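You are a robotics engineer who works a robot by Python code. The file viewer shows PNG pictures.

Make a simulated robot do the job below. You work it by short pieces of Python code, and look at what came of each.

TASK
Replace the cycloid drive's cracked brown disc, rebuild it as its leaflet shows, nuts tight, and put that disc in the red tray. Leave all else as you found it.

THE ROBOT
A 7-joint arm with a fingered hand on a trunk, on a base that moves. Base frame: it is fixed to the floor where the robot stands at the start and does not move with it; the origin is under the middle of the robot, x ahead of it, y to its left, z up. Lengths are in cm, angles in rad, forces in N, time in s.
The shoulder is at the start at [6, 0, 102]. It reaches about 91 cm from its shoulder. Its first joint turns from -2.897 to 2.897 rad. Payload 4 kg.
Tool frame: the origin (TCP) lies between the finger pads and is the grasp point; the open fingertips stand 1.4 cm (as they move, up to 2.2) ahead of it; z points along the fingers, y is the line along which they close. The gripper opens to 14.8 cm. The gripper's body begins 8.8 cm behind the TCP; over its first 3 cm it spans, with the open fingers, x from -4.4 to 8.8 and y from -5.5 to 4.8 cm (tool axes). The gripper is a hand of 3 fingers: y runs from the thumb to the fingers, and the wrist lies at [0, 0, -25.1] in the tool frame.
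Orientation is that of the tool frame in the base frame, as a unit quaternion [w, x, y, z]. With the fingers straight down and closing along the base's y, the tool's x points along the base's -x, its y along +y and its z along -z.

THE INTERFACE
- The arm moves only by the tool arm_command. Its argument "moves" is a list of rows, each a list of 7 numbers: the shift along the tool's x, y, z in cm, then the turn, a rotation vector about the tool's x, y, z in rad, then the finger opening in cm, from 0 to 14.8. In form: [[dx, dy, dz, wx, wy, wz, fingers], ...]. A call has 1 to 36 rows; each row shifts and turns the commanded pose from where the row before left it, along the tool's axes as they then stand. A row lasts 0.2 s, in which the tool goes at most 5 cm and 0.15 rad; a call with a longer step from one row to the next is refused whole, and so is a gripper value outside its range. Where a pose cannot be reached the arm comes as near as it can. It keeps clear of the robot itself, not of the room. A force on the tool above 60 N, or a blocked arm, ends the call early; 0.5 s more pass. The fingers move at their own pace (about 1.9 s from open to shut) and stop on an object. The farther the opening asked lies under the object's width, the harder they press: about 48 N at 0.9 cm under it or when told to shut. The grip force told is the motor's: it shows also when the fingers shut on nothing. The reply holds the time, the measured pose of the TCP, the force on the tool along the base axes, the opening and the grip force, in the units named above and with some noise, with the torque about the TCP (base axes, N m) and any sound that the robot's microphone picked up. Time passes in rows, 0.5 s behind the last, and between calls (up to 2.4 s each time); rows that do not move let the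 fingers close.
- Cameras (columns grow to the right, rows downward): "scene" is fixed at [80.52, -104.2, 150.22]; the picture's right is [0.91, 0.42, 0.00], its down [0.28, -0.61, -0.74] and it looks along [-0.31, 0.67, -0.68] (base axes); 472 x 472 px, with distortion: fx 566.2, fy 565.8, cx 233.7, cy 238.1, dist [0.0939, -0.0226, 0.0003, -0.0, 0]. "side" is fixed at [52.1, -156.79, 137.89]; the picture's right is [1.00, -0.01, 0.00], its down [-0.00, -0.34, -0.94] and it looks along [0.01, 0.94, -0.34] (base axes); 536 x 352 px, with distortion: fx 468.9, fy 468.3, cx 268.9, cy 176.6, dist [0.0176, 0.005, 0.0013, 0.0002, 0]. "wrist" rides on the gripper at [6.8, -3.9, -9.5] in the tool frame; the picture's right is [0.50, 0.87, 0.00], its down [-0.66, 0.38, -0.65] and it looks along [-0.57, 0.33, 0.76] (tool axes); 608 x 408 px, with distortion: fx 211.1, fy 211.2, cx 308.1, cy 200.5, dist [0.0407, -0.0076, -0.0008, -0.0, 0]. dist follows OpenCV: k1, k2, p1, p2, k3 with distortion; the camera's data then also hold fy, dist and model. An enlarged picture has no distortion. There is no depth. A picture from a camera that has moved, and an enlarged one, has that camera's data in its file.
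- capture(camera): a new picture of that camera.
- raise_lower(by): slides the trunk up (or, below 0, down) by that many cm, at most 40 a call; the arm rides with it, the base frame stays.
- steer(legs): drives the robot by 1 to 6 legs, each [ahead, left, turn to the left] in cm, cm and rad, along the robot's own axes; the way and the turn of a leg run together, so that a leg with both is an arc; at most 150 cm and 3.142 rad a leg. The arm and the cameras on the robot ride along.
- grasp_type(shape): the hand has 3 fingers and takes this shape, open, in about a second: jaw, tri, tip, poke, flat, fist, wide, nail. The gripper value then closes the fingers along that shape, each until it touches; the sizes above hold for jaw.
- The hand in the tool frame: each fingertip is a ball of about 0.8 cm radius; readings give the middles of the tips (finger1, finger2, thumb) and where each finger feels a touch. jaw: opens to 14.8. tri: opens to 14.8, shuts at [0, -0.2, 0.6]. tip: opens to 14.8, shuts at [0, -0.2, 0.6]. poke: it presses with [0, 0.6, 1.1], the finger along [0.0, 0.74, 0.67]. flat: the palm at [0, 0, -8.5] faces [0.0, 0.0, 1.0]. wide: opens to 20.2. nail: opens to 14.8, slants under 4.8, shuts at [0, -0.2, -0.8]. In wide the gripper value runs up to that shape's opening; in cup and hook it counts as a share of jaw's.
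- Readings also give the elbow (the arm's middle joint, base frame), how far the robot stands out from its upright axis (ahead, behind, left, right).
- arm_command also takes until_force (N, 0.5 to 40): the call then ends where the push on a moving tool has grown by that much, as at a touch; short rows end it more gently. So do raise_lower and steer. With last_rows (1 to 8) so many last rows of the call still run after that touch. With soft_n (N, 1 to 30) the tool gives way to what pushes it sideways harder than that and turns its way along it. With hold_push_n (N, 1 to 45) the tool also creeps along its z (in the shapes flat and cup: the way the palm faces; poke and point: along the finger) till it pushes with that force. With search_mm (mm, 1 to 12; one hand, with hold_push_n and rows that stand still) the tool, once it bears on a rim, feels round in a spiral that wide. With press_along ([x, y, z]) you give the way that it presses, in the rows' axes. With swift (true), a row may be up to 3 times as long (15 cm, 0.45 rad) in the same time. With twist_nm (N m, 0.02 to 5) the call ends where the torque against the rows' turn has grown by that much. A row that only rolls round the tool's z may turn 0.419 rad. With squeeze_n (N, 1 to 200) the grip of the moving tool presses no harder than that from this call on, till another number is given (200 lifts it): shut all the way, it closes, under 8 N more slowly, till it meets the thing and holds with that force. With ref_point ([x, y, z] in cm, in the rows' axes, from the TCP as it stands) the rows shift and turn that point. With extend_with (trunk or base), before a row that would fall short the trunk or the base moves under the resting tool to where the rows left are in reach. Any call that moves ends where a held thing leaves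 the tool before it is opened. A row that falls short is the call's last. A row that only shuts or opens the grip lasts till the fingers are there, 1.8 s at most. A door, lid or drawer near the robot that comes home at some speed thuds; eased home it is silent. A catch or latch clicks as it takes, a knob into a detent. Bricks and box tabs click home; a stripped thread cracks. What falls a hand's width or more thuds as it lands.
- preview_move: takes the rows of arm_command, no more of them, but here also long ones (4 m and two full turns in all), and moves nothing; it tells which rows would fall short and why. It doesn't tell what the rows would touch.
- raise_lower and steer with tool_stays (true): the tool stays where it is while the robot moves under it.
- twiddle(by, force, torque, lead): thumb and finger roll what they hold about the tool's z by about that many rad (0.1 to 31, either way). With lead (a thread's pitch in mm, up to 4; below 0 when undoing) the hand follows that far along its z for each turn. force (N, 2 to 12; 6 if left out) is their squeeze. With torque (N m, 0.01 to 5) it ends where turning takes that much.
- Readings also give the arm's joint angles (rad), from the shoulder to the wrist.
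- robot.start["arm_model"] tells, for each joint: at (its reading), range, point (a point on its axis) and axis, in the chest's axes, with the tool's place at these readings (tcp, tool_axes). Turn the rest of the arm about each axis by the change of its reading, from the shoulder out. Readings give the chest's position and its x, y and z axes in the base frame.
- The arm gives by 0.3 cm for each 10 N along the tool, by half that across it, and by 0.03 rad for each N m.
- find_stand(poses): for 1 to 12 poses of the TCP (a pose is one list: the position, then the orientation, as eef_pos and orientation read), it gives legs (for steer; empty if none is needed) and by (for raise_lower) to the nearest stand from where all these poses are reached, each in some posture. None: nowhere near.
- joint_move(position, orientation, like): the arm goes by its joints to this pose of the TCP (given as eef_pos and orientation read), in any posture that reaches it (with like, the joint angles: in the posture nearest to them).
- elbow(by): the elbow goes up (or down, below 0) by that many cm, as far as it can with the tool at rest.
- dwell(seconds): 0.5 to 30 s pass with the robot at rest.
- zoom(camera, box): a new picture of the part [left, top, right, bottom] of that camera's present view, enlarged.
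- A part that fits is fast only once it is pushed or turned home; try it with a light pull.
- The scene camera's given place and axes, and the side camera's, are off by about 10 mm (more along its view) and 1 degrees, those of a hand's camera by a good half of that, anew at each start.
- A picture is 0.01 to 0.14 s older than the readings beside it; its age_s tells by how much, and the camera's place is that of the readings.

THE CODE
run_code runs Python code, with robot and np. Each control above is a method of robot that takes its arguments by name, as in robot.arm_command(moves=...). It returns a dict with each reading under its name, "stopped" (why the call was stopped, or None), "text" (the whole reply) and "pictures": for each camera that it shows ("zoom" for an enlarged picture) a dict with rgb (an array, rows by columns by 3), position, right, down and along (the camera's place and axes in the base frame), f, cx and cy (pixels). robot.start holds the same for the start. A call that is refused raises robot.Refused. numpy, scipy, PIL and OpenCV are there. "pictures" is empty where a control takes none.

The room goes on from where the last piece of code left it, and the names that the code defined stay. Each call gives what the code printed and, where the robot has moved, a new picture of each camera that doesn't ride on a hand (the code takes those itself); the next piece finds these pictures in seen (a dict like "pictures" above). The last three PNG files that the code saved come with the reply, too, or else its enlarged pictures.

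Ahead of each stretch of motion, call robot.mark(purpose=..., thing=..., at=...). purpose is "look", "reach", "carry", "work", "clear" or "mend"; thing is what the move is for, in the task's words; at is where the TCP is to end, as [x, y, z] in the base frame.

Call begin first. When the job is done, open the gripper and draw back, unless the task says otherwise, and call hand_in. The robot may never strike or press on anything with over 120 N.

Request:
begin()

```text
The code runs in /workdir/runs/start0.
clock: 0.0
eef_pos: [22.98, -36.77, 102.15]
orientation: [0.001, 0.001, 1.0, 0.0]
force: [0.0, 0.7, -0.3]
torque: [0.01, 0.06, 0.03]
width: 14.77
gripper_force: 0.1
shape: jaw
fingertips: [[7.11, 4.04, 0.59], [-7.08, 4.07, 0.58], [0.03, -8.18, 0.55]]
joint angles: [-0.906, -0.709, -1.504, 1.759, -0.712, 1.47, -2.063]
elbow: [-4.74, -19.46, 127.55]
trunk travel left (down, up): [-45.5, 13.5]
robot x, y, heading: [-0.08, -0.14, -0.004]
stands out: [31.2, 28.5, 31.0, 45.9]
chest position: [-0.04, 0.01, 102.06]
chest axes: [[1.0, 0.0, 0.0001], [0.0, 1.0, 0.0], [-0.0001, 0.0, 1.0]]
at 0 s; pictures: scene, side
```

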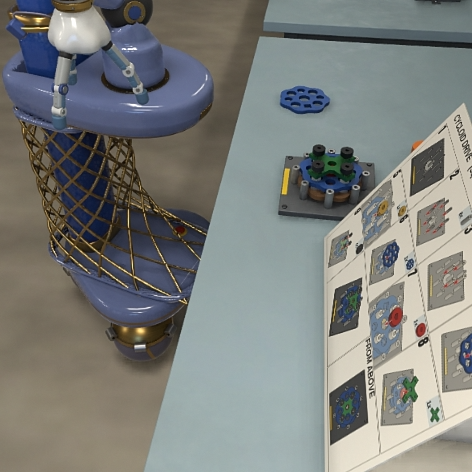

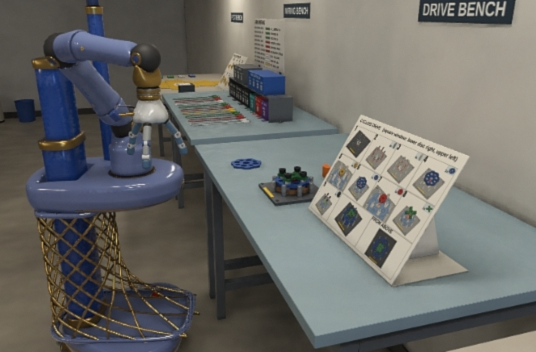

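```python
from PIL import Image
import json
print({k:v for k,v in robot.start.items() if k not in('pictures','text')})
def save(p,name,scale=1):
    im=Image.fromarray(p['rgb'])
    if scale!=1: im=im.resize((int(im.width*scale),int(im.height*scale)),Image.LANCZOS)
    im.save(name)
r=robot.zoom(camera='side',box=[300,105,480,295]); save(r['pictures']['zoom'],'a.png')
print(r['text']); print({k:(v if k!='rgb' else v.shape) for k,v in r['pictures']['zoom'].items()})
r=robot.zoom(camera='scene',box=[265,125,385,235]); save(r['pictures']['zoom'],'b.png')
r=robot.capture(camera='wrist'); save(r['pictures']['wrist'],'c.png')
print({k:(v if k!='rgb' else v.shape) for k,v in r['pictures']['wrist'].items()})
```

```text
{'stopped': None, 'clock': 0.0, 'eef_pos': [22.98, -36.77, 102.15], 'orientation': [0.001, 0.001, 1.0, 0.0], 'force': [0.0, 0.7, -0.3], 'torque': [0.01, 0.06, 0.03], 'width': 14.77, 'gripper_force': 0.1, 'shape': 'jaw', 'fingertips': [[7.11, 4.04, 0.59], [-7.08, 4.07, 0.58], [0.03, -8.18, 0.55]], 'joint angles': [-0.906, -0.709, -1.504, 1.759, -0.712, 1.47, -2.063], 'elbow': [-4.74, -19.46, 127.55], 'trunk travel left (down, up)': [-45.5, 13.5], 'robot x, y, heading': [-0.08, -0.14, -0.004], 'stands out': [31.2, 28.5, 31.0, 45.9], 'chest position': [-0.04, 0.01, 102.06], 'chest axes': [[1.0, 0.0, 0.0001], [0.0, 1.0, 0.0], [-0.0001, 0.0, 1.0]], 'arm_model': {'at': [-0.9053, -0.70895, -1.50465, 1.75912, -0.7114, 1.47044, -2.06315], 'range': [[-2.86234, 2.86234], [-1.46608, 2.05949], [-2.56563, 2.56563], [0.03491, 2.56563], [-2.86234, 2.86234], [-2.00713, 2.00713], [-3.00197, 3.00197]], 'point': [[6.0, 0.0, -16.17], [6.01, 0.0, 0.02], [1.95, -5.17, 7.68], [-4.54, -19.34, 25.73], [3.65, -26.44, 27.45], [22.93, -36.78, 25.25], [22.93, -36.79, 18.25]], 'axis': [[-0.0001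, 0.0, -1.0], [-0.7866, 0.6174, 0.0], [-0.4019, -0.5121, 0.7591], [0.4156, 0.6367, 0.6495], [0.8767, -0.4705, -0.0998], [0.4729, 0.8811, -0.0002], [0.0003, -0.0004, -1.0]], 'slides': [False, False, False, False, False, False, False], 'tcp': [22.93, -36.79, 0.19], 'tool_axes': [[-1.0, 0.0002, -0.0003], [0.0002, 1.0, -0.0004], [0.0003, -0.0004, -1.0]]}}
1.85 times; it has an f, cx and cy of its own
{'position': array([  52.1 , -156.79,  137.89]), 'right': array([ 1.    , -0.0093,  0.    ]), 'down': array([-0.0031, -0.3385, -0.941 ]), 'along': array([ 0.0087,  0.9409, -0.3385]), 'f': 866.1, 'cx': 45.0, 'cy': 132.4, 'age_s': 0.098, 'rgb': (351, 536, 3)}
{'position': array([ 16.22, -40.51, 111.67]), 'right': array([-4.987e-01,  8.667e-01, -2.000e-04]), 'down': array([0.6561, 0.3777, 0.6534]), 'along': array([ 0.5664,  0.3258, -0.757 ]), 'f': 211.1, 'cx': 308.1, 'cy': 200.5, 'fy': 211.2, 'dist': array([ 0.0407, -0.0076, -0.0008, -0.    ,  0.    ]), 'model': 'radial', 'age_s': 0.095, 'rgb': (408, 608, 3)}
at 0 s; pictures: a.png, b.png, c.png
```

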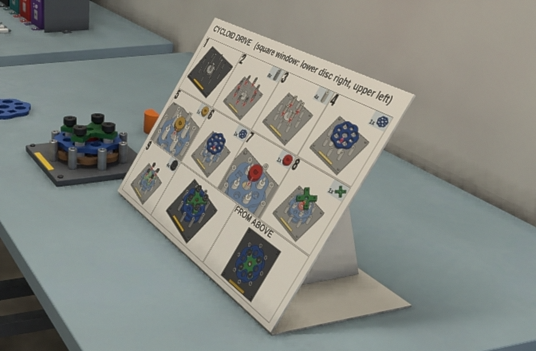

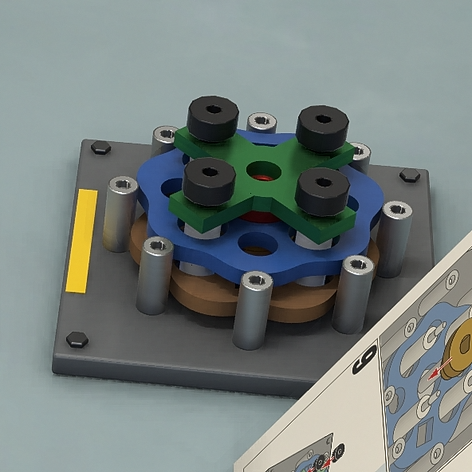

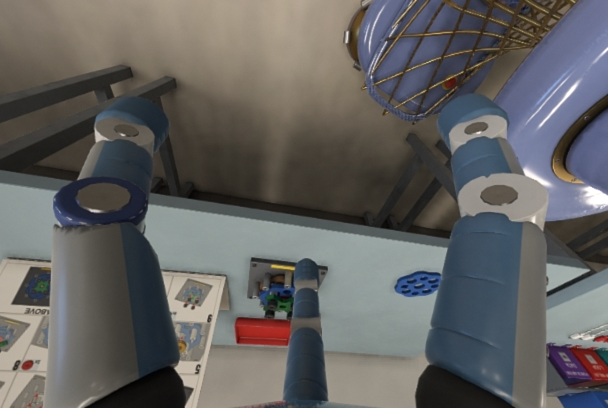

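```python
def zoom(cam,box,name,scale=1):
    r=robot.zoom(camera=cam,box=box); p=r['pictures']['zoom']; save(p,name,scale); return p
z1=zoom('side',[335,110,415,175],'a.png',2)
z2=zoom('side',[390,130,470,195],'b.png',2)
z3=zoom('side',[310,155,390,220],'c.png',2)
```

```text
at 0 s; pictures: a.png, b.png, c.png
```

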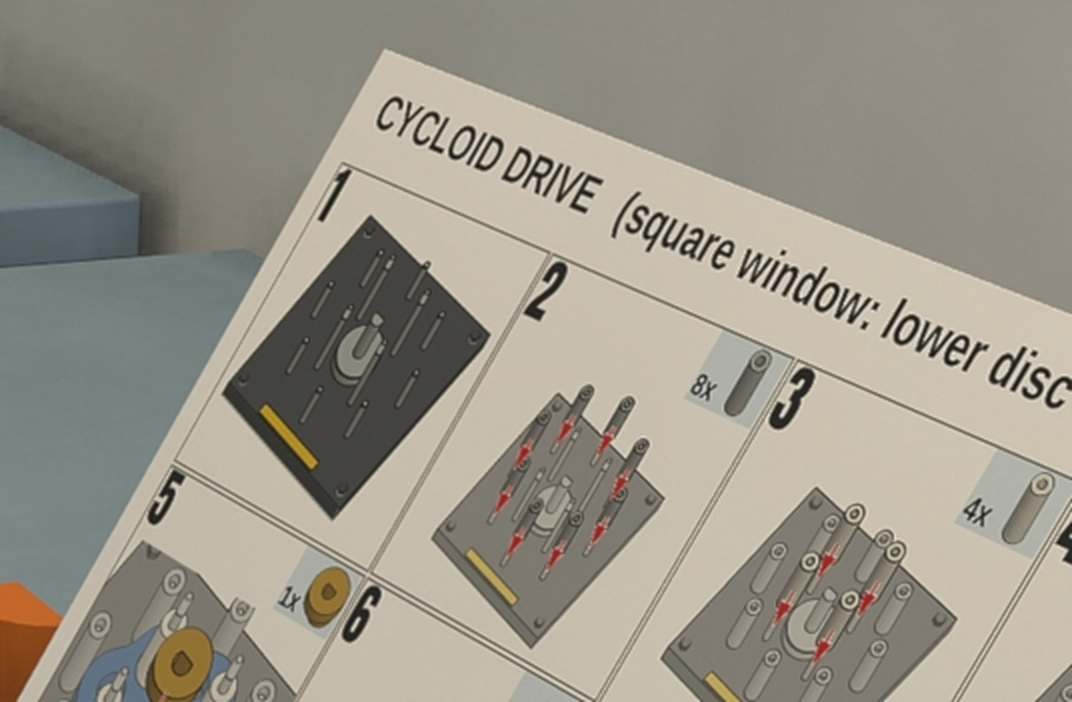

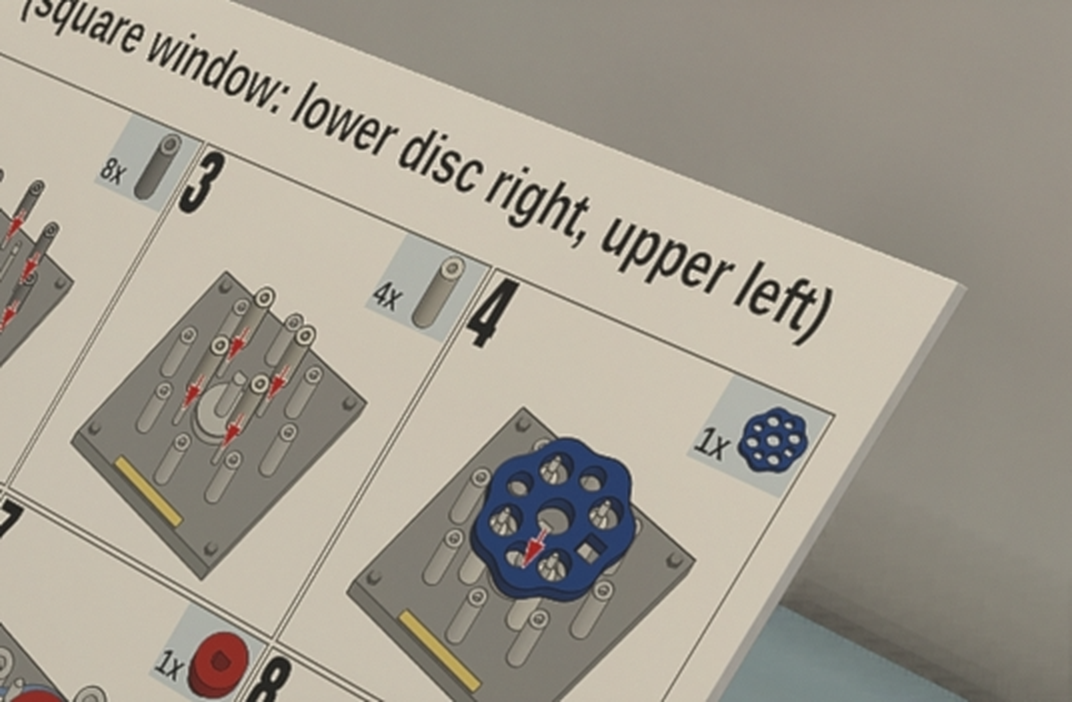

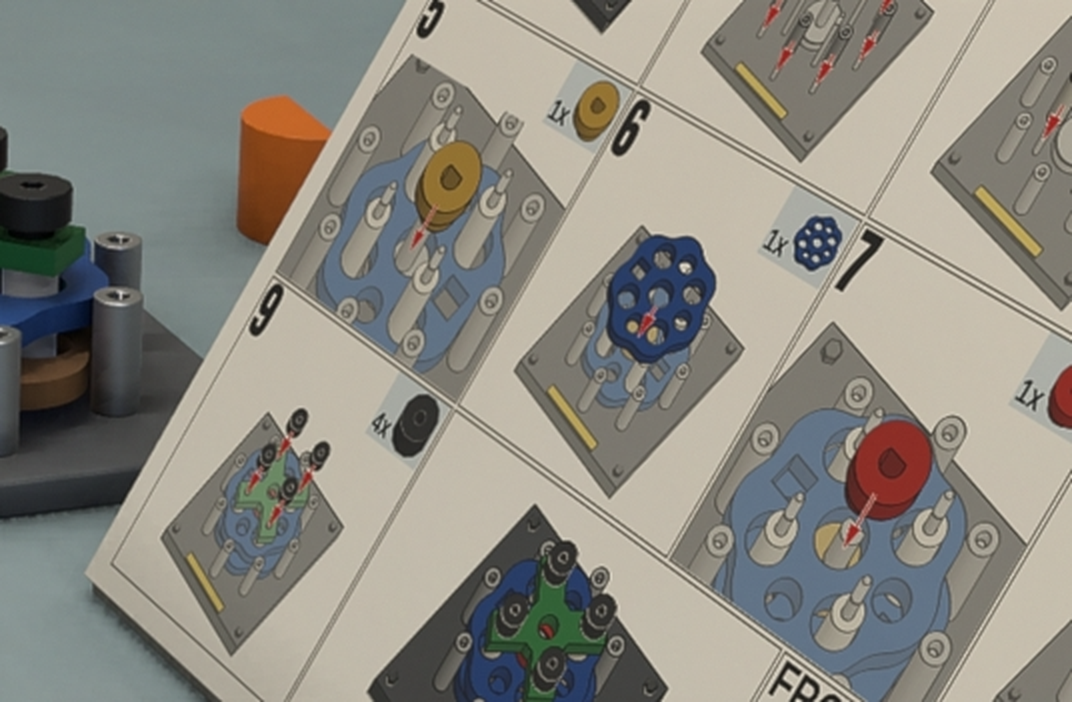

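```python
z1=zoom('scene',[352,100,472,240],'a.png',2)
z2=zoom('scene',[322,190,442,310],'b.png',2)
z3=zoom('scene',[322,270,472,460],'c.png',2)
```

```text
at 0 s; pictures: a.png, b.png, c.png
```

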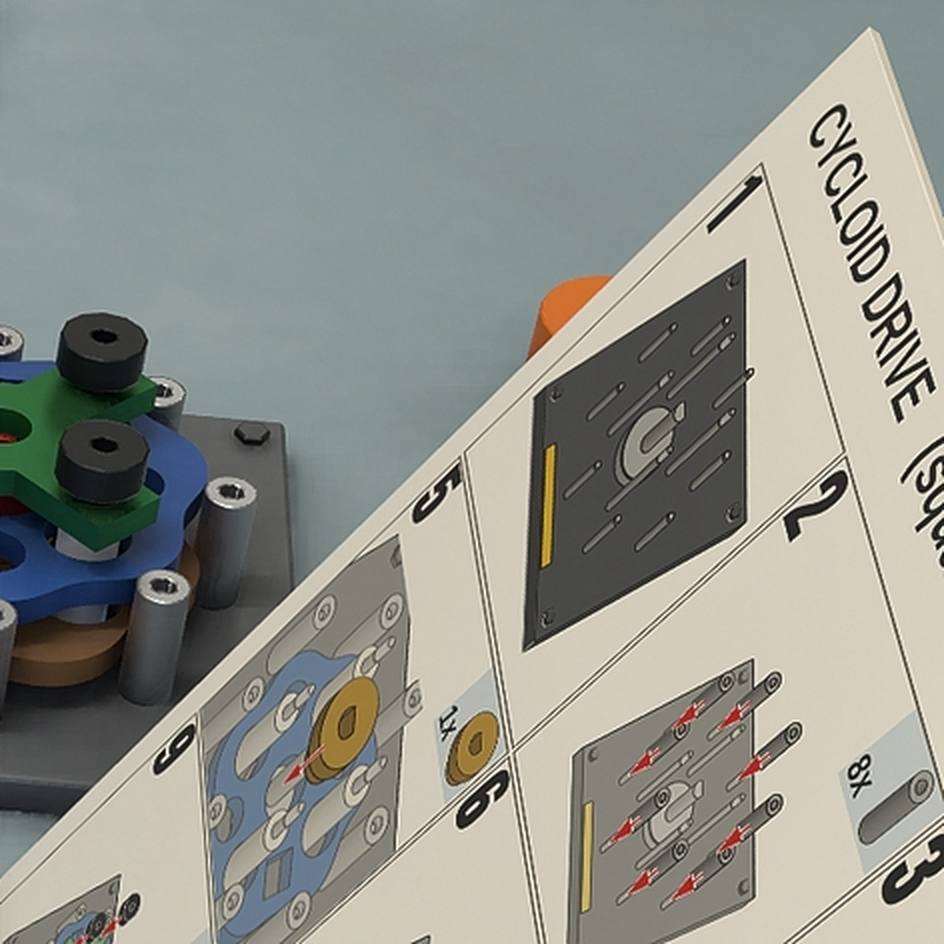

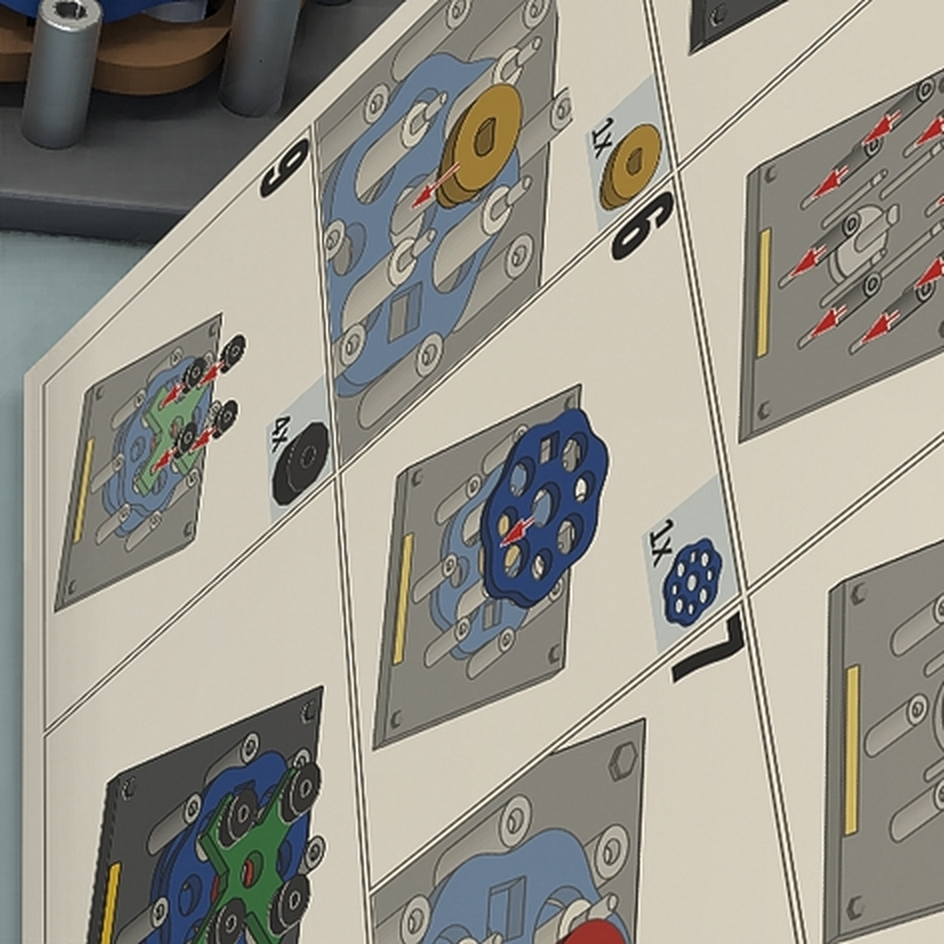

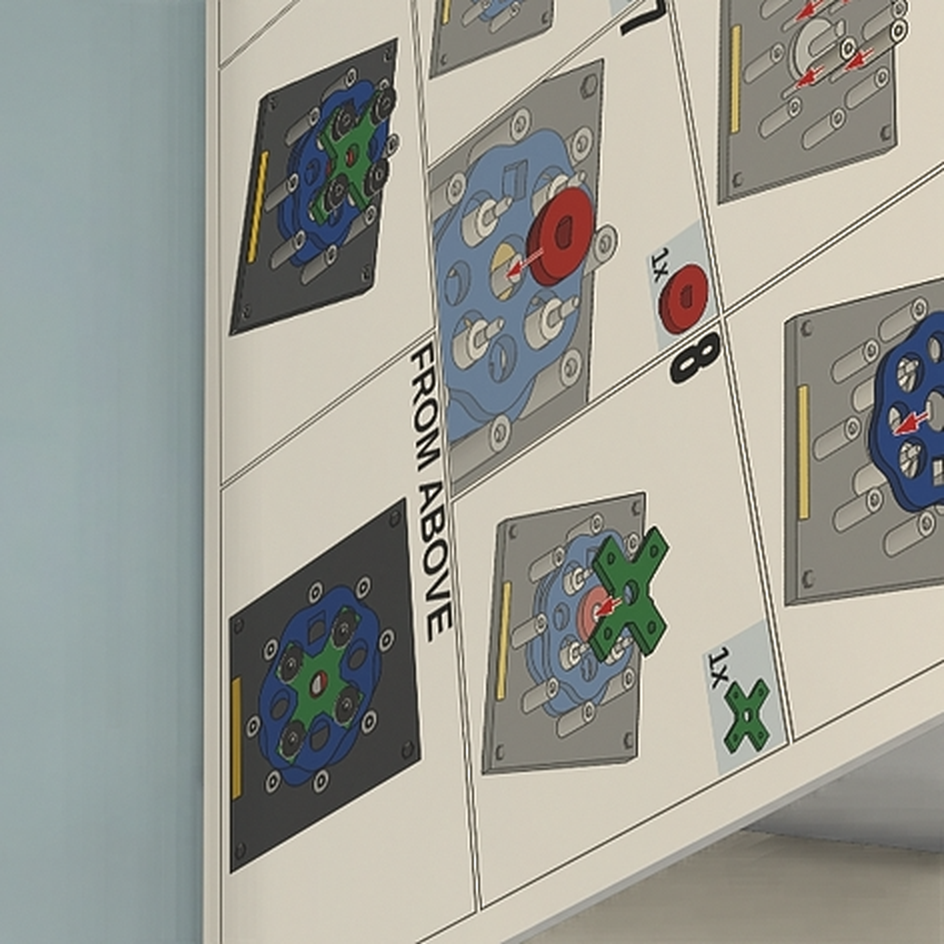

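```python
z1=zoom('wrist',[225,245,345,355],'a.png',2)
z2=zoom('wrist',[380,255,460,310],'b.png',2)
z3=zoom('side',[225,150,335,215],'c.png',2)
```

```text
at 0 s; pictures: a.png, b.png, c.png
```

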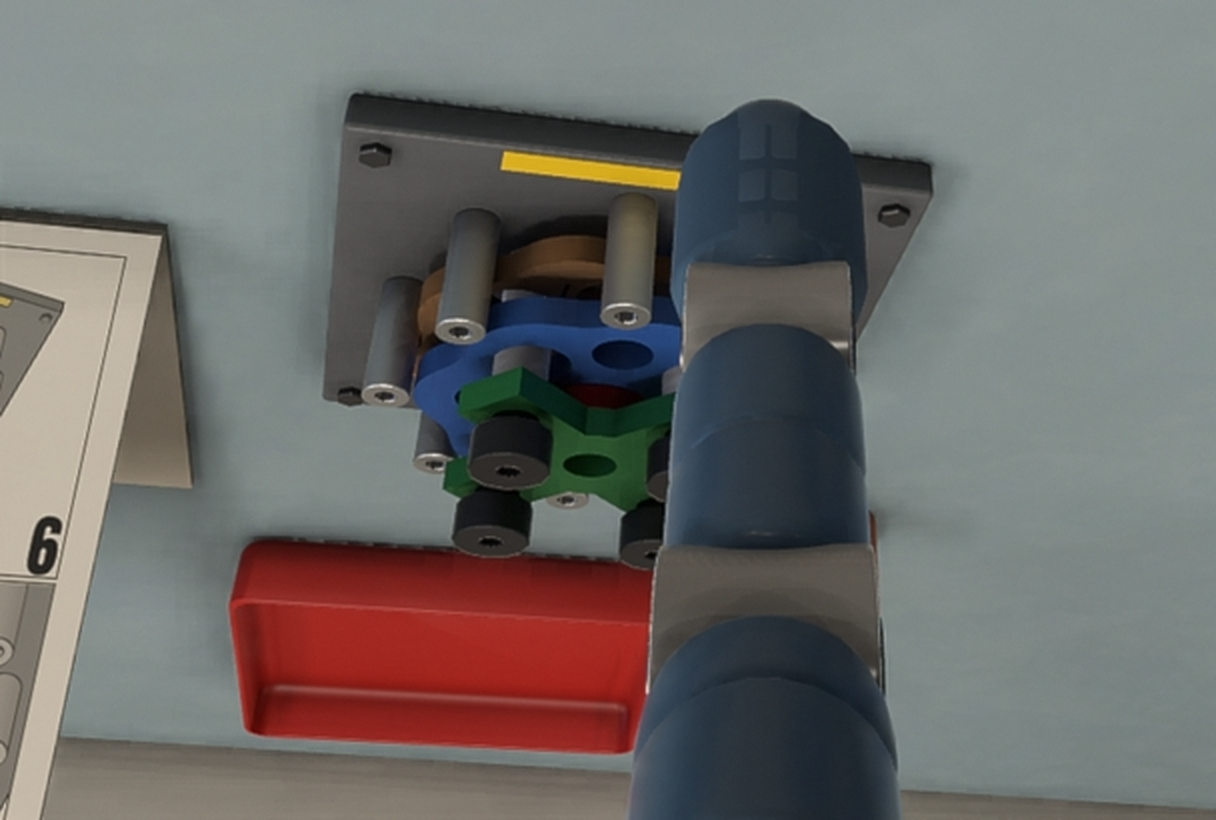

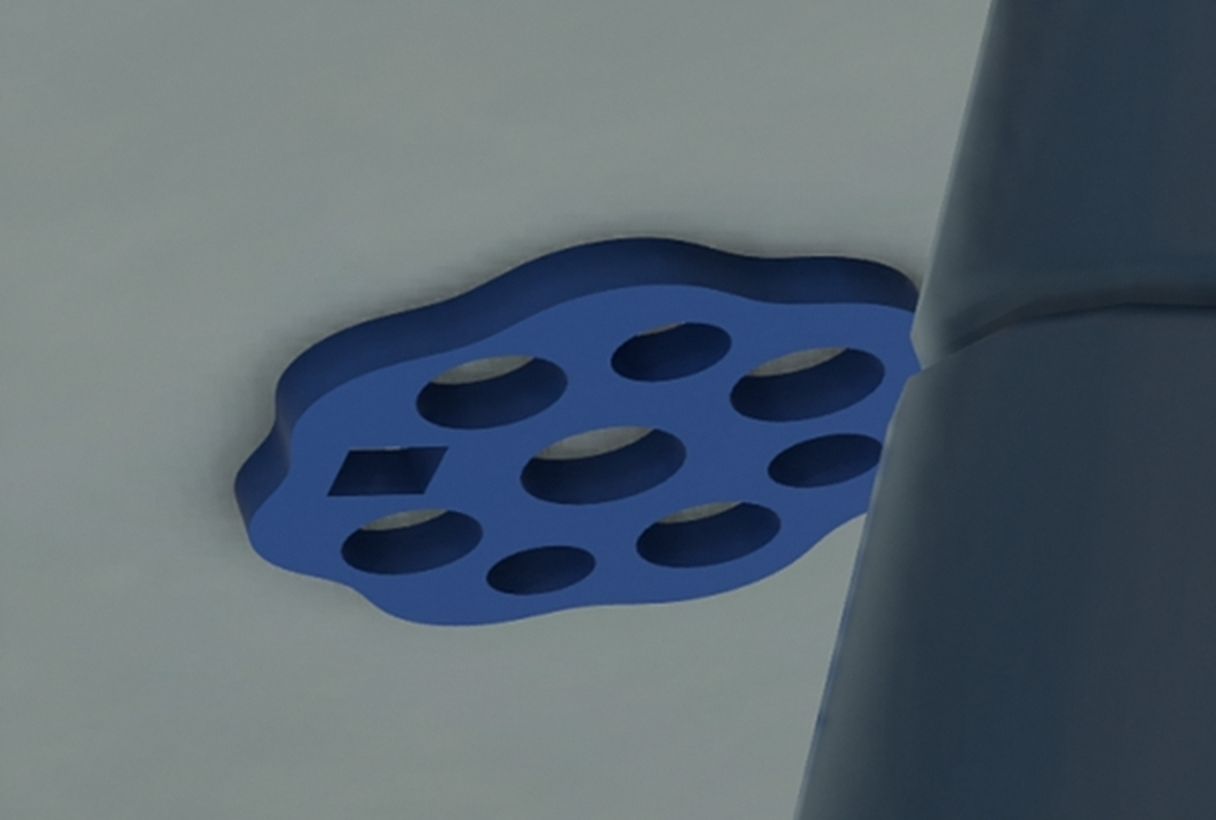

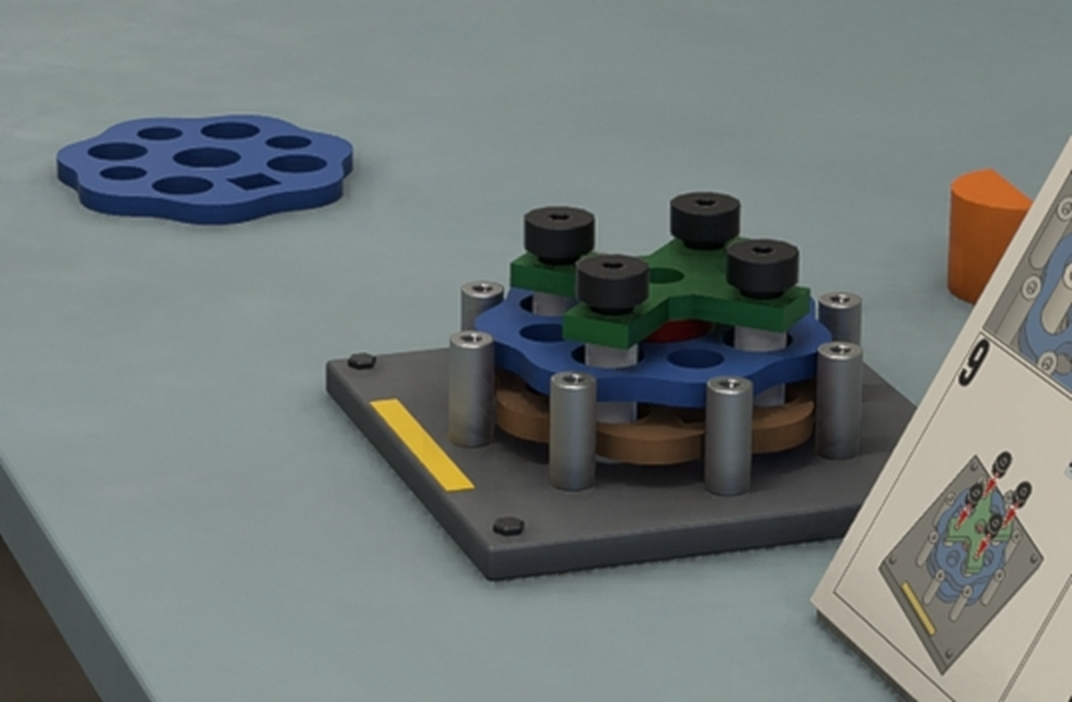

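```python
import pickle, cv2
S={}
S['sc_drive']=zoom('scene',[272,132,380,240],'a.png',2)
S['sd_drive']=zoom('side',[245,155,335,214],'b.png',2)
S['sc_spare']=zoom('scene',[266,60,345,139],'c.png',2)
S['wr_drive']=z1; S['wr_spare']=z2; S['sd_both']=z3
for k,p in S.items(): print(k,{a:(b if a!='rgb' else b.shape) for a,b in p.items()})
print(seen.keys() if 'seen' in globals() else None)
```

```text
sc_drive {'position': array([  80.52, -104.2 ,  150.22]), 'right': array([0.9076, 0.4199, 0.    ]), 'down': array([ 0.2842, -0.6142, -0.7362]), 'along': array([-0.3092,  0.6682, -0.6767]), 'f': 2480.7, 'cx': -166.3, 'cy': 463.5, 'age_s': 0.116, 'rgb': (472, 472, 3)}
sd_drive {'position': array([  52.1 , -156.79,  137.89]), 'right': array([ 1.    , -0.0093,  0.    ]), 'down': array([-0.0031, -0.3385, -0.941 ]), 'along': array([ 0.0087,  0.9409, -0.3385]), 'f': 2786.5, 'cx': 142.5, 'cy': 128.4, 'age_s': 0.098, 'rgb': (351, 536, 3)}
sc_spare {'position': array([  80.52, -104.2 ,  150.22]), 'right': array([0.9076, 0.4199, 0.    ]), 'down': array([ 0.2842, -0.6142, -0.7362]), 'along': array([-0.3092,  0.6682, -0.6767]), 'f': 3400.9, 'cx': -192.5, 'cy': 1062.4, 'age_s': 0.116, 'rgb': (472, 472, 3)}
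wr_drive {'position': array([ 16.22, -40.51, 111.67]), 'right': array([-4.987e-01,  8.667e-01, -2.000e-04]), 'down': array([0.6561, 0.3777, 0.6534]), 'along': array([ 0.5664,  0.3258, -0.757 ]), 'f': 803.8, 'cx': 390.9, 'cy': -168.3, 'age_s': 0.095, 'rgb': (410, 608, 3)}
wr_spare {'position': array([ 16.22, -40.51, 111.67]), 'right': array([-4.987e-01,  8.667e-01, -2.000e-04]), 'down': array([0.6561, 0.3777, 0.6534]), 'along': array([ 0.5664,  0.3258, -0.757 ]), 'f': 1584.2, 'cx': -521.0, 'cy': -401.4, 'age_s': 0.095, 'rgb': (410, 608, 3)}
sd_both {'position': array([  52.1 , -156.79,  137.89]), 'right': array([ 1.    , -0.0093,  0.    ]), 'down': array([-0.0031, -0.3385, -0.941 ]), 'along': array([ 0.0087,  0.9409, -0.3385]), 'f': 2285.6, 'cx': 213.8, 'cy': 146.7, 'age_s': 0.098, 'rgb': (351, 536, 3)}
dict_keys(['scene', 'side'])
at 0 s; pictures: a.png, b.png, c.png
```

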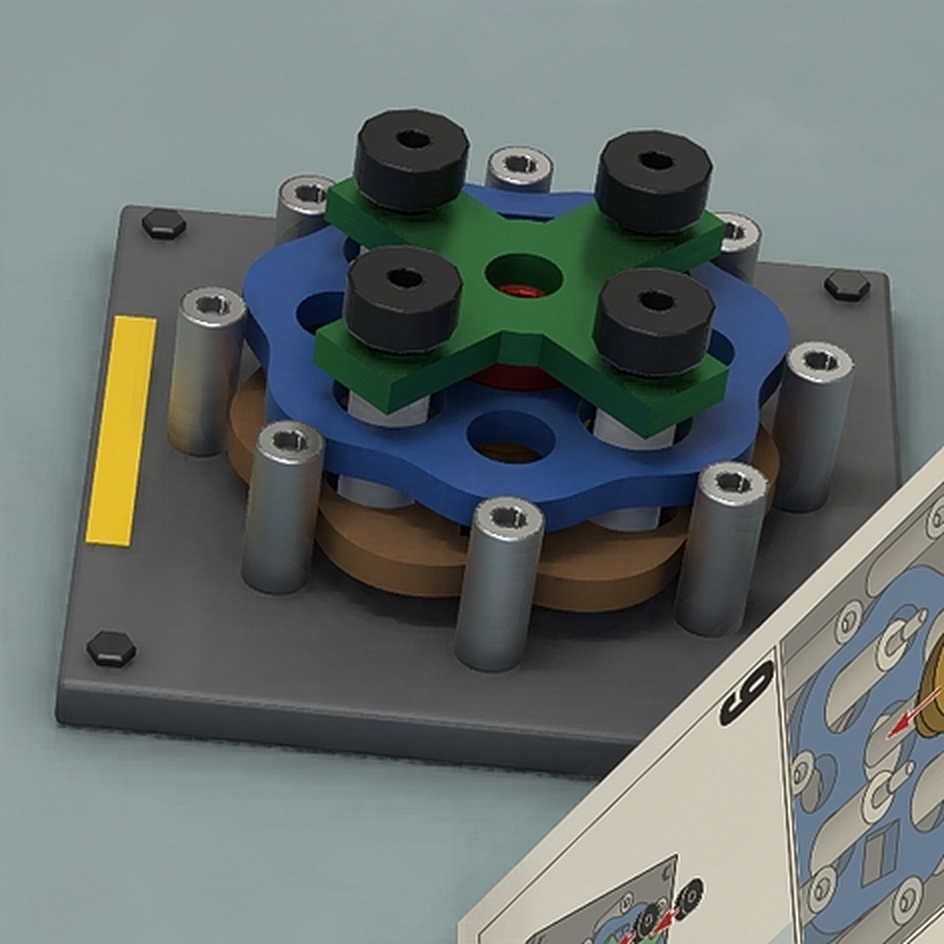

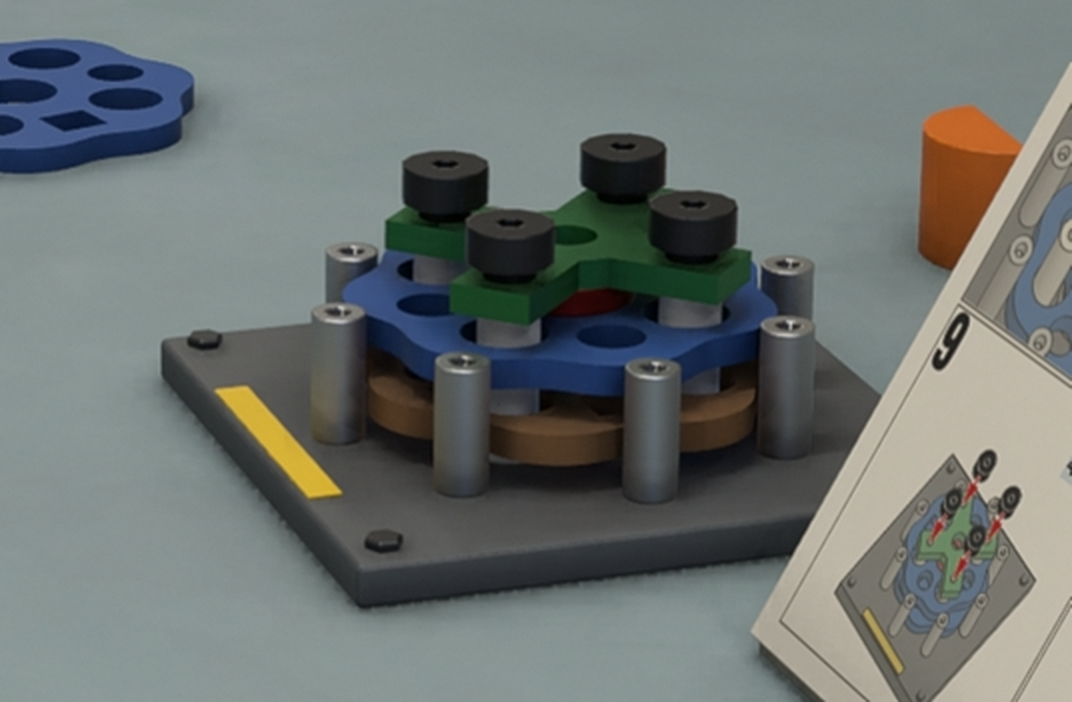

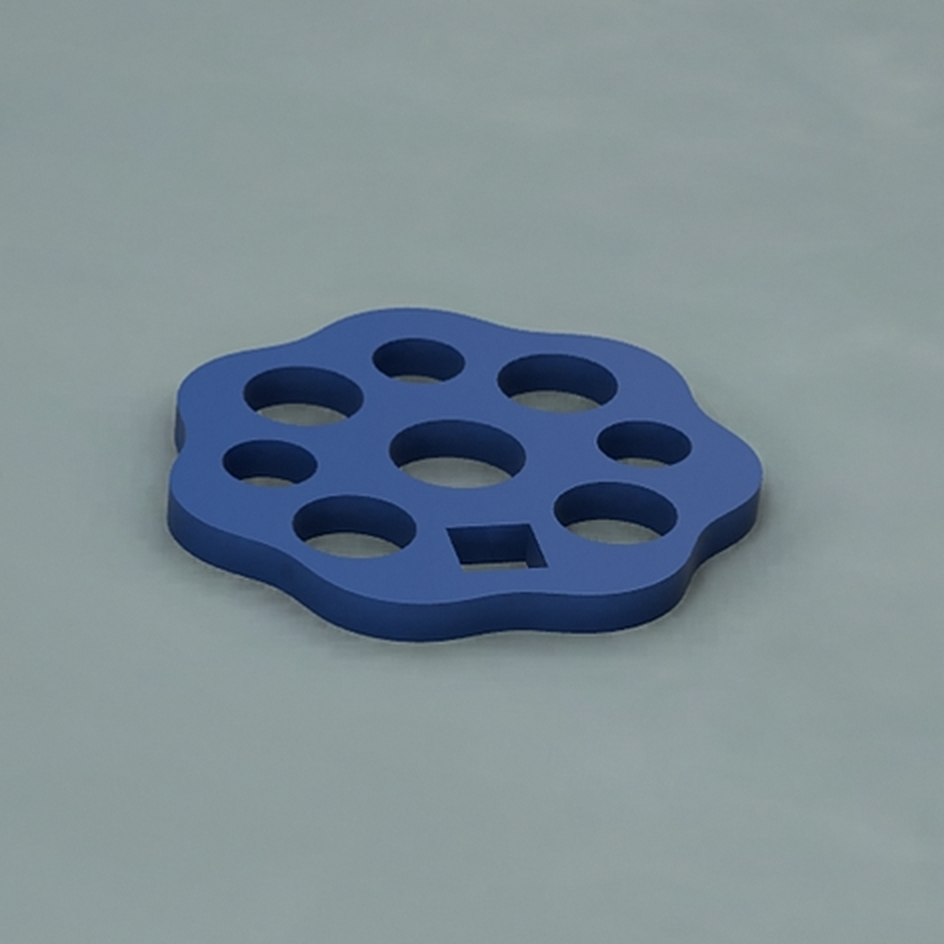

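```python
from scipy.spatial.transform import Rotation as Rot
from scipy.optimize import least_squares
np.set_printoptions(precision=3,suppress=True,linewidth=160)
def camR(p): 
    M=np.array([p['right'],p['down'],p['along']],float).T
    U,_,Vt=np.linalg.svd(M); return U@Vt
def pose(p,corr=None):
    R=camR(p); t=np.array(p['position'],float)
    if corr is not None:
        t=t+R@corr[:3]; R=R@Rot.from_rotvec(corr[3:6]).as_matrix()
    return R,t
def proj(p,X,corr=None,s=1):
    R,t=pose(p,corr); Y=(np.atleast_2d(X)-t)@R
    x=Y[:,0]/Y[:,2]; y=Y[:,1]/Y[:,2]
    if 'dist' in p and p['dist'] is not None:
        d=np.zeros(5); d[:len(p['dist'])]=p['dist']; r2=x*x+y*y
        k=1+d[0]*r2+d[1]*r2**2+d[4]*r2**3
        x,y=x*k+2*d[2]*x*y+d[3]*(r2+2*x*x), y*k+d[2]*(r2+2*y*y)+2*d[3]*x*y
    u=np.c_[p['f']*x+p['cx'],p.get('fy',p['f'])*y+p['cy']]
    return (u+0.5)*s-0.5
def ray(p,uv,corr=None,s=1):
    R,t=pose(p,corr); u=(np.array(uv,float)+0.5)/s-0.5
    if 'dist' in p and p['dist'] is not None:
        K=np.array([[p['f'],0,p['cx']],[0,p.get('fy',p['f']),p['cy']],[0,0,1]])
        x,y=cv2.undistortPoints(u.reshape(1,1,2),K,np.array(p['dist'],float)).ravel()
    else: x=(u[0]-p['cx'])/p['f']; y=(u[1]-p['cy'])/p['f']
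    d=R@np.array([x,y,1]); return t,d/np.linalg.norm(d)
def onz(p,uv,z,corr=None,s=1):
    t,d=ray(p,uv,corr,s); return t+d*(z-t[2])/d[2]
def tri(rays):
    A=np.zeros((3,3));b=np.zeros(3)
    for t,d in rays:
        M=np.eye(3)-np.outer(d,d);A+=M;b+=M@t
    X=np.linalg.solve(A,b); return X,[np.linalg.norm((np.eye(3)-np.outer(d,d))@(X-t)) for t,d in rays]
obs={'sc_drive':dict(A=(413,139),B=(656,160),C=(404,277),D=(656,300),R1=(212,305),R2=(289,441),R3=(509,517),R4=(733,483),R5=(820,361),R6=(733,232),R7=(520,164),R8=(308,192),b1=(164,220),b2=(111,645),b3=(846,282)),
'sd_drive':dict(A=(445,163),B=(623,146),C=(510,222),D=(693,204),R8=(351,251),R1=(338,312),R2=(462,362),R3=(653,368),R4=(788,325),R5=(788,265),b1=(204,336),b2=(383,537)),
'wr_drive':dict(C=(508,470),D=(490,541),R1=(626,316),R2=(461,331),R3=(386,395),R4=(433,463),R5=(567,499),b2=(375,158),b1=(893,218))}
for k in ['A','B','C','D','R1','R2','R3','R4','R5','R8','b1','b2']:
    X,e=tri([ray(S[c],o[k],s=2) for c,o in obs.items() if k in o]); print(k,X,np.array(e))
```

```text
A [ 57.416 -15.451  89.985] [0.37 0.37]
B [ 62.328 -13.735  89.832] [0.326 0.326]
C [ 59.369 -24.186  92.198] [0.653 1.095 0.535]
D [ 64.118 -22.712  92.161] [0.621 1.114 0.571]
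R1 [ 55.078 -22.909  89.35 ] [0.683 1.123 0.547]
R2 [ 58.09  -26.577  89.352] [0.627 1.102 0.569]
R3 [ 62.833 -27.006  89.328] [0.593 1.093 0.584]
R4 [ 66.504 -24.052  89.333] [0.589 1.087 0.574]
R5 [ 66.977 -19.221  89.257] [0.604 1.137 0.602]
R8 [ 54.895 -14.251  87.102] [0.425 0.425]
b1 [ 51.662 -16.095  86.162] [0.751 1.156 0.538]
b2 [ 56.019 -30.513  86.255] [0.617 1.073 0.568]
at 0 s; pictures: none, as the robot has not moved
```

```python
S['sc_hand0']=zoom('scene',[35,15,165,145],'a.png',2)
S['sd_hand0']=zoom('side',[105,95,205,165],'b.png',2)
r=robot.capture(camera='wrist'); S['wr0']=r['pictures']['wrist']; save(S['wr0'],'c.png',2)
def Rq(q): return Rot.from_quat([q[1],q[2],q[3],q[0]]).as_matrix()
st=robot.start
tips=np.array(st['eef_pos'])+np.array(st['fingertips'])@Rq(st['orientation']).T
print(tips)
for k in ['sc_hand0','sd_hand0','wr0']: print(k,proj(S[k],tips,s=2))
```

```text
[[ 15.879 -32.716 101.546]
 [ 30.069 -32.714 101.584]
 [ 22.935 -44.95  101.6  ]]
sc_hand0 [[257.864 526.648]
 [760.382 649.629]
 [179.919 837.805]]
sd_hand0 [[312.355 538.21 ]
 [830.531 535.503]
 [466.059 673.659]]
wr0 [[915.669 233.107]
 [613.208 529.406]
 [304.863 234.289]]
at 0 s; pictures: a.png, b.png, c.png
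```

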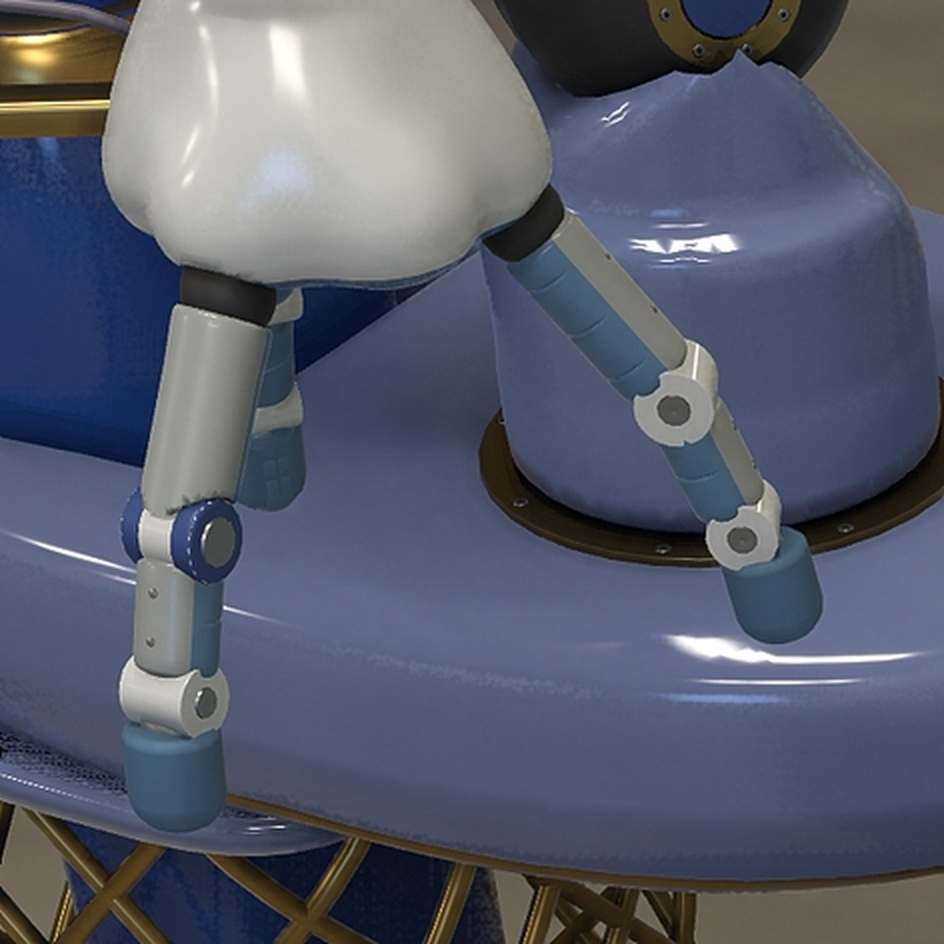

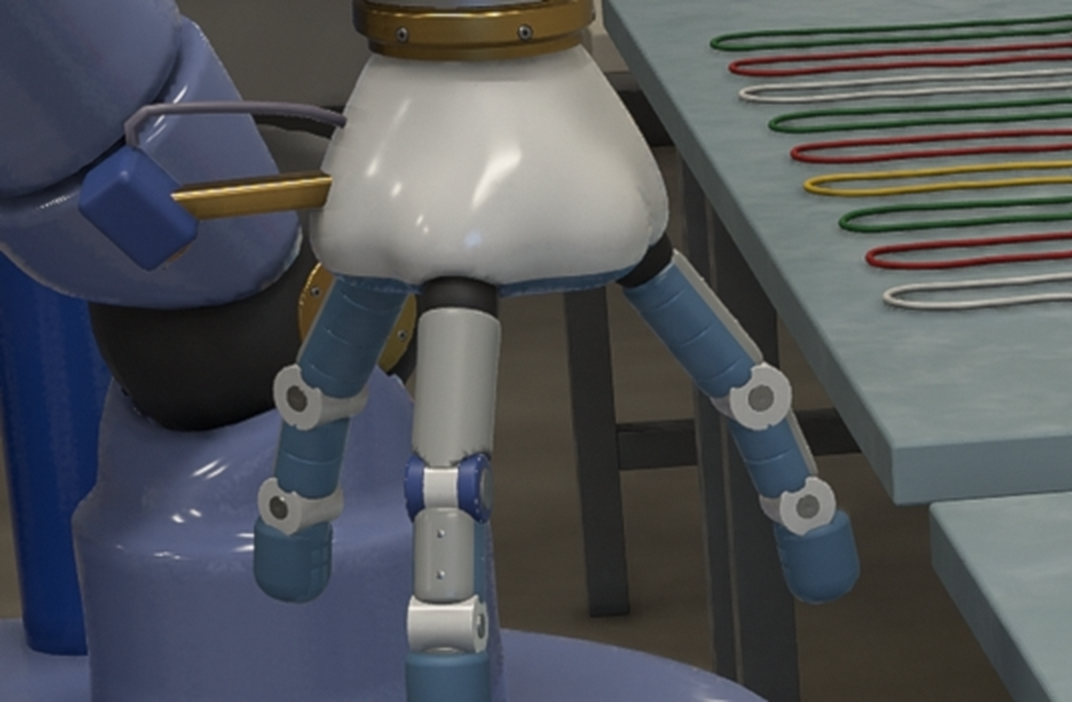

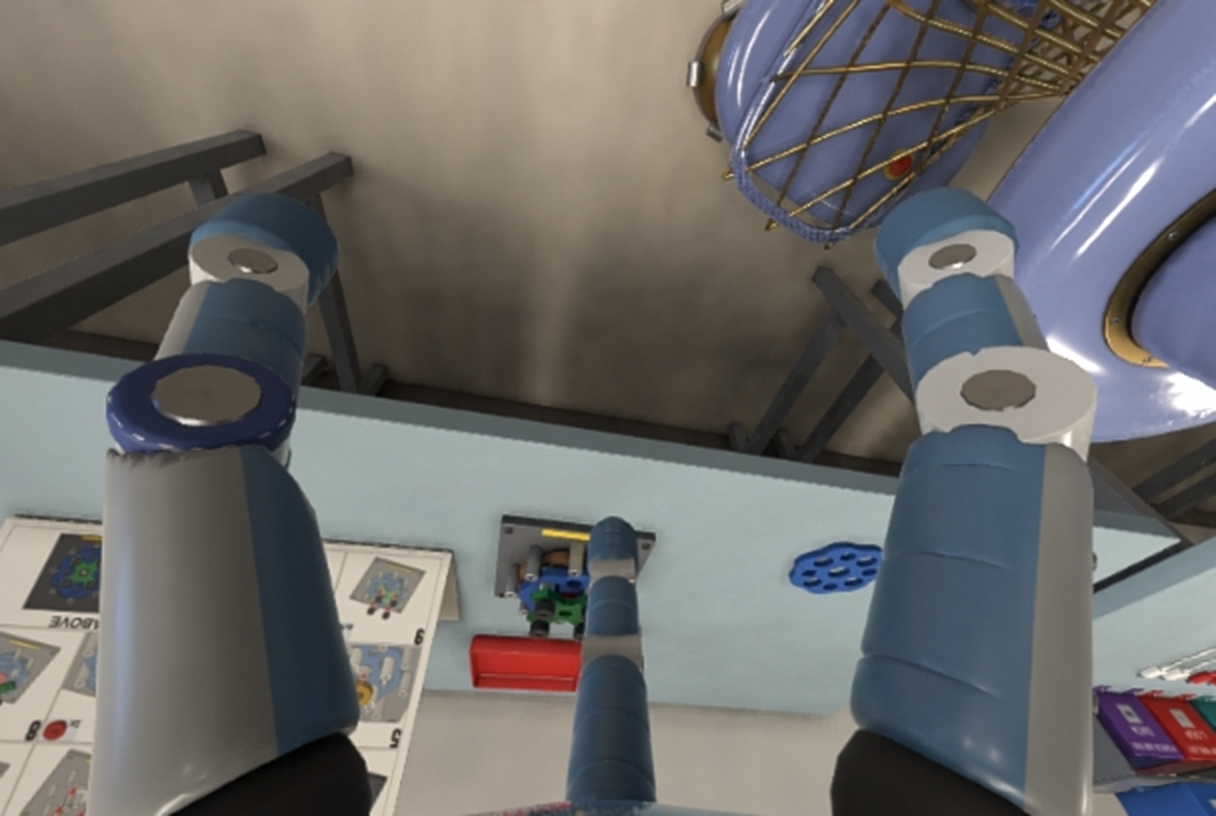

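```python
obs['sc_spare']=dict(s0=(457,454),h1=(303,395),h2=(557,382),h3=(615,513),h4=(355,526),k1=(270,463),k2=(419,360),k3=(644,443),k4=(495.5,546.5))
obs['sd_both']=dict(s0=(207,157),h1=(118,151),h2=(230,131),h3=(296,163),h4=(182,185),k1=(123,173),k2=(160,133),k3=(288,142),k4=(253,181))
obs['wr_spare']=dict(s0=(603,465),h1=(807,384),h2=(708,534),h3=(412,542),h4=(492,392),k1=(671,352),k2=(827,460),k3=(541,570),k4=(388,471))
obs['sc_hand0']=dict(t0=(270,474),t1=(778,603),t2=(176,790))
obs['sd_hand0']=dict(t0=(293,567),t1=(821,567))
fixed={'t0':tips[0],'t1':tips[1],'t2':tips[2]}
def pol(c,r,a,z): return np.array([c[0]+r*np.cos(a),c[1]+r*np.sin(a),z])
names=['cx','cy','yaw','zn','rn','zr','rr','ar','zb','rb','sx','sy','syaw','zs','rh','rk']
x0=dict(cx=61,cy=-22,yaw=0.3,zn=92,rn=3.6,zr=89,rr=6.3,ar=0,zb=86,rb=10.6,sx=46,sy=5,syaw=0.3,zs=86,rh=3.6,rk=3.6)
def model(m):
    P=dict(fixed); c=(m['cx'],m['cy']); y=m['yaw']; d=np.pi/180
    for k,a in dict(A=135,B=45,C=225,D=-45).items(): P[k]=pol(c,m['rn'],y+a*d,m['zn'])
    for i in range(8): P['R%d'%(i+1)]=pol(c,m['rr'],y+m['ar']+(180+45*i)*d,m['zr'])
    for k,a in dict(b1=135,b2=225,b3=45,b4=-45).items(): P[k]=pol(c,m['rb'],y+a*d,m['zb'])
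    s=(m['sx'],m['sy']); P['s0']=pol(s,0,0,m['zs'])
    for k,a in dict(h1=135,h2=45,h3=-45,h4=225).items(): P[k]=pol(s,m['rh'],m['syaw']+a*d,m['zs'])
    for k,a in dict(k1=180,k2=90,k3=0,k4=-90).items(): P[k]=pol(s,m['rk'],m['syaw']+a*d,m['zs'])
    return P
camid={'sc':0,'sd':1,'wr':2}
def BA(verbose=True):
    global M,C
    def unpack(x): return dict(zip(names,x[:len(names)])),x[len(names):len(names)+18].reshape(3,6)
    def res(x):
        m,c=unpack(x); P=model(m); out=[]
        for k,o in obs.items():
            ks=list(o); u=proj(S[k],np.array([P[a] for a in ks]),c[camid[k[:2]]],2)
            sg=6 if 'hand' in k else 1.5
            out.append(((u-np.array([o[a] for a in ks]))/sg).ravel())
        out.append((c/np.array([[.7,.7,1,.012,.012,.012]]*2+[[.35,.35,.5,.007,.007,.007]])).ravel())
        return np.concatenate(out)
    r=least_squares(res,np.r_[[x0[n] for n in names],np.zeros(18)])
    M,C=unpack(r.x); sd=np.sqrt(np.diag(np.linalg.inv(r.jac.T@r.jac)))
    if verbose:
        print({k:(round(M[k],3),round(s,3)) for k,s in zip(names,sd)}); print(C); print('rms',np.sqrt(np.mean(r.fun**2)))
        P=model(M)
        for k,o in obs.items():
            ks=list(o); u=proj(S[k],np.array([P[a] for a in ks]),C[camid[k[:2]]],2); print(k,np.round(u-np.array([o[a] for a in ks]),1).tolist())
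BA()
```

```text
{'cx': (np.float64(60.857), np.float64(0.212)), 'cy': (np.float64(-21.427), np.float64(0.285)), 'yaw': (np.float64(0.3), np.float64(0.004)), 'zn': (np.float64(92.439), np.float64(0.166)), 'rn': (np.float64(3.477), np.float64(0.024)), 'zr': (np.float64(89.614), np.float64(0.177)), 'rr': (np.float64(6.175), np.float64(0.037)), 'ar': (np.float64(-0.002), np.float64(0.002)), 'zb': (np.float64(86.497), np.float64(0.188)), 'rb': (np.float64(10.521), np.float64(0.063)), 'sx': (np.float64(45.615), np.float64(0.215)), 'sy': (np.float64(7.308), np.float64(0.415)), 'syaw': (np.float64(0.56), np.float64(0.004)), 'zs': (np.float64(85.811), np.float64(0.202)), 'rh': (np.float64(3.478), np.float64(0.024)), 'rk': (np.float64(3.553), np.float64(0.024))}
[[-0.055  0.345  1.191 -0.002 -0.001 -0.014]
 [ 0.122  0.068  0.523  0.009  0.001 -0.004]
 [ 0.008 -0.257  0.058  0.002  0.     0.005]]
rms 0.5851463991206957
sc_drive [[-0.2, -0.3], [-0.1, -0.1], [0.5, 0.2], [0.5, -0.1], [-0.4, 0.0], [-0.5, -0.2], [-0.9, 0.6], [0.5, -0.1], [1.2, 0.1], [-4.4, -1.3], [0.4, -0.1], [2.6, 1.2], [-0.5, 0.7], [0.3, -0.0], [1.0, -0.3]]
sd_drive [[0.1, 0.4], [0.3, -0.0], [0.1, 0.5], [0.2, -0.1], [0.1, -0.5], [-0.7, -0.5], [-0.5, -0.5], [-0.5, -0.2], [0.3, 1.2], [0.3, -0.6], [0.5, -0.2], [0.0, -0.2]]
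wr_drive [[0.4, 0.4], [0.3, 0.2], [0.1, -0.7], [-0.6, -0.8], [-1.2, -0.2], [1.8, 0.6], [-0.8, 0.7], [0.4, -0.2], [0.0, 0.2]]
sc_spare [[0.2, -1.3], [0.3, 0.0], [0.2, 0.4], [-0.1, -1.1], [-1.1, -0.7], [0.7, -0.8], [-0.1, 0.8], [-1.4, 0.4], [1.5, 2.0]]
sd_both [[-0.7, 0.1], [-1.0, -0.2], [-0.1, -0.7], [0.3, 0.5], [-0.2, -0.1], [0.3, -0.6], [-0.3, 0.2], [-0.4, 0.1], [1.5, 0.8]]
wr_spare [[1.0, 0.4], [0.8, 0.4], [0.6, 0.7], [0.9, -0.6], [1.0, -0.1], [0.7, 0.2], [-2.4, 0.3], [1.1, -1.0], [-3.9, -0.5]]
sc_hand0 [[-3.5, 0.4], [-4.9, 1.4], [6.1, -4.4]]
sd_hand0 [[4.6, 3.4], [-3.0, 2.6]]
at 0 s; pictures: none, as the robot has not moved
```

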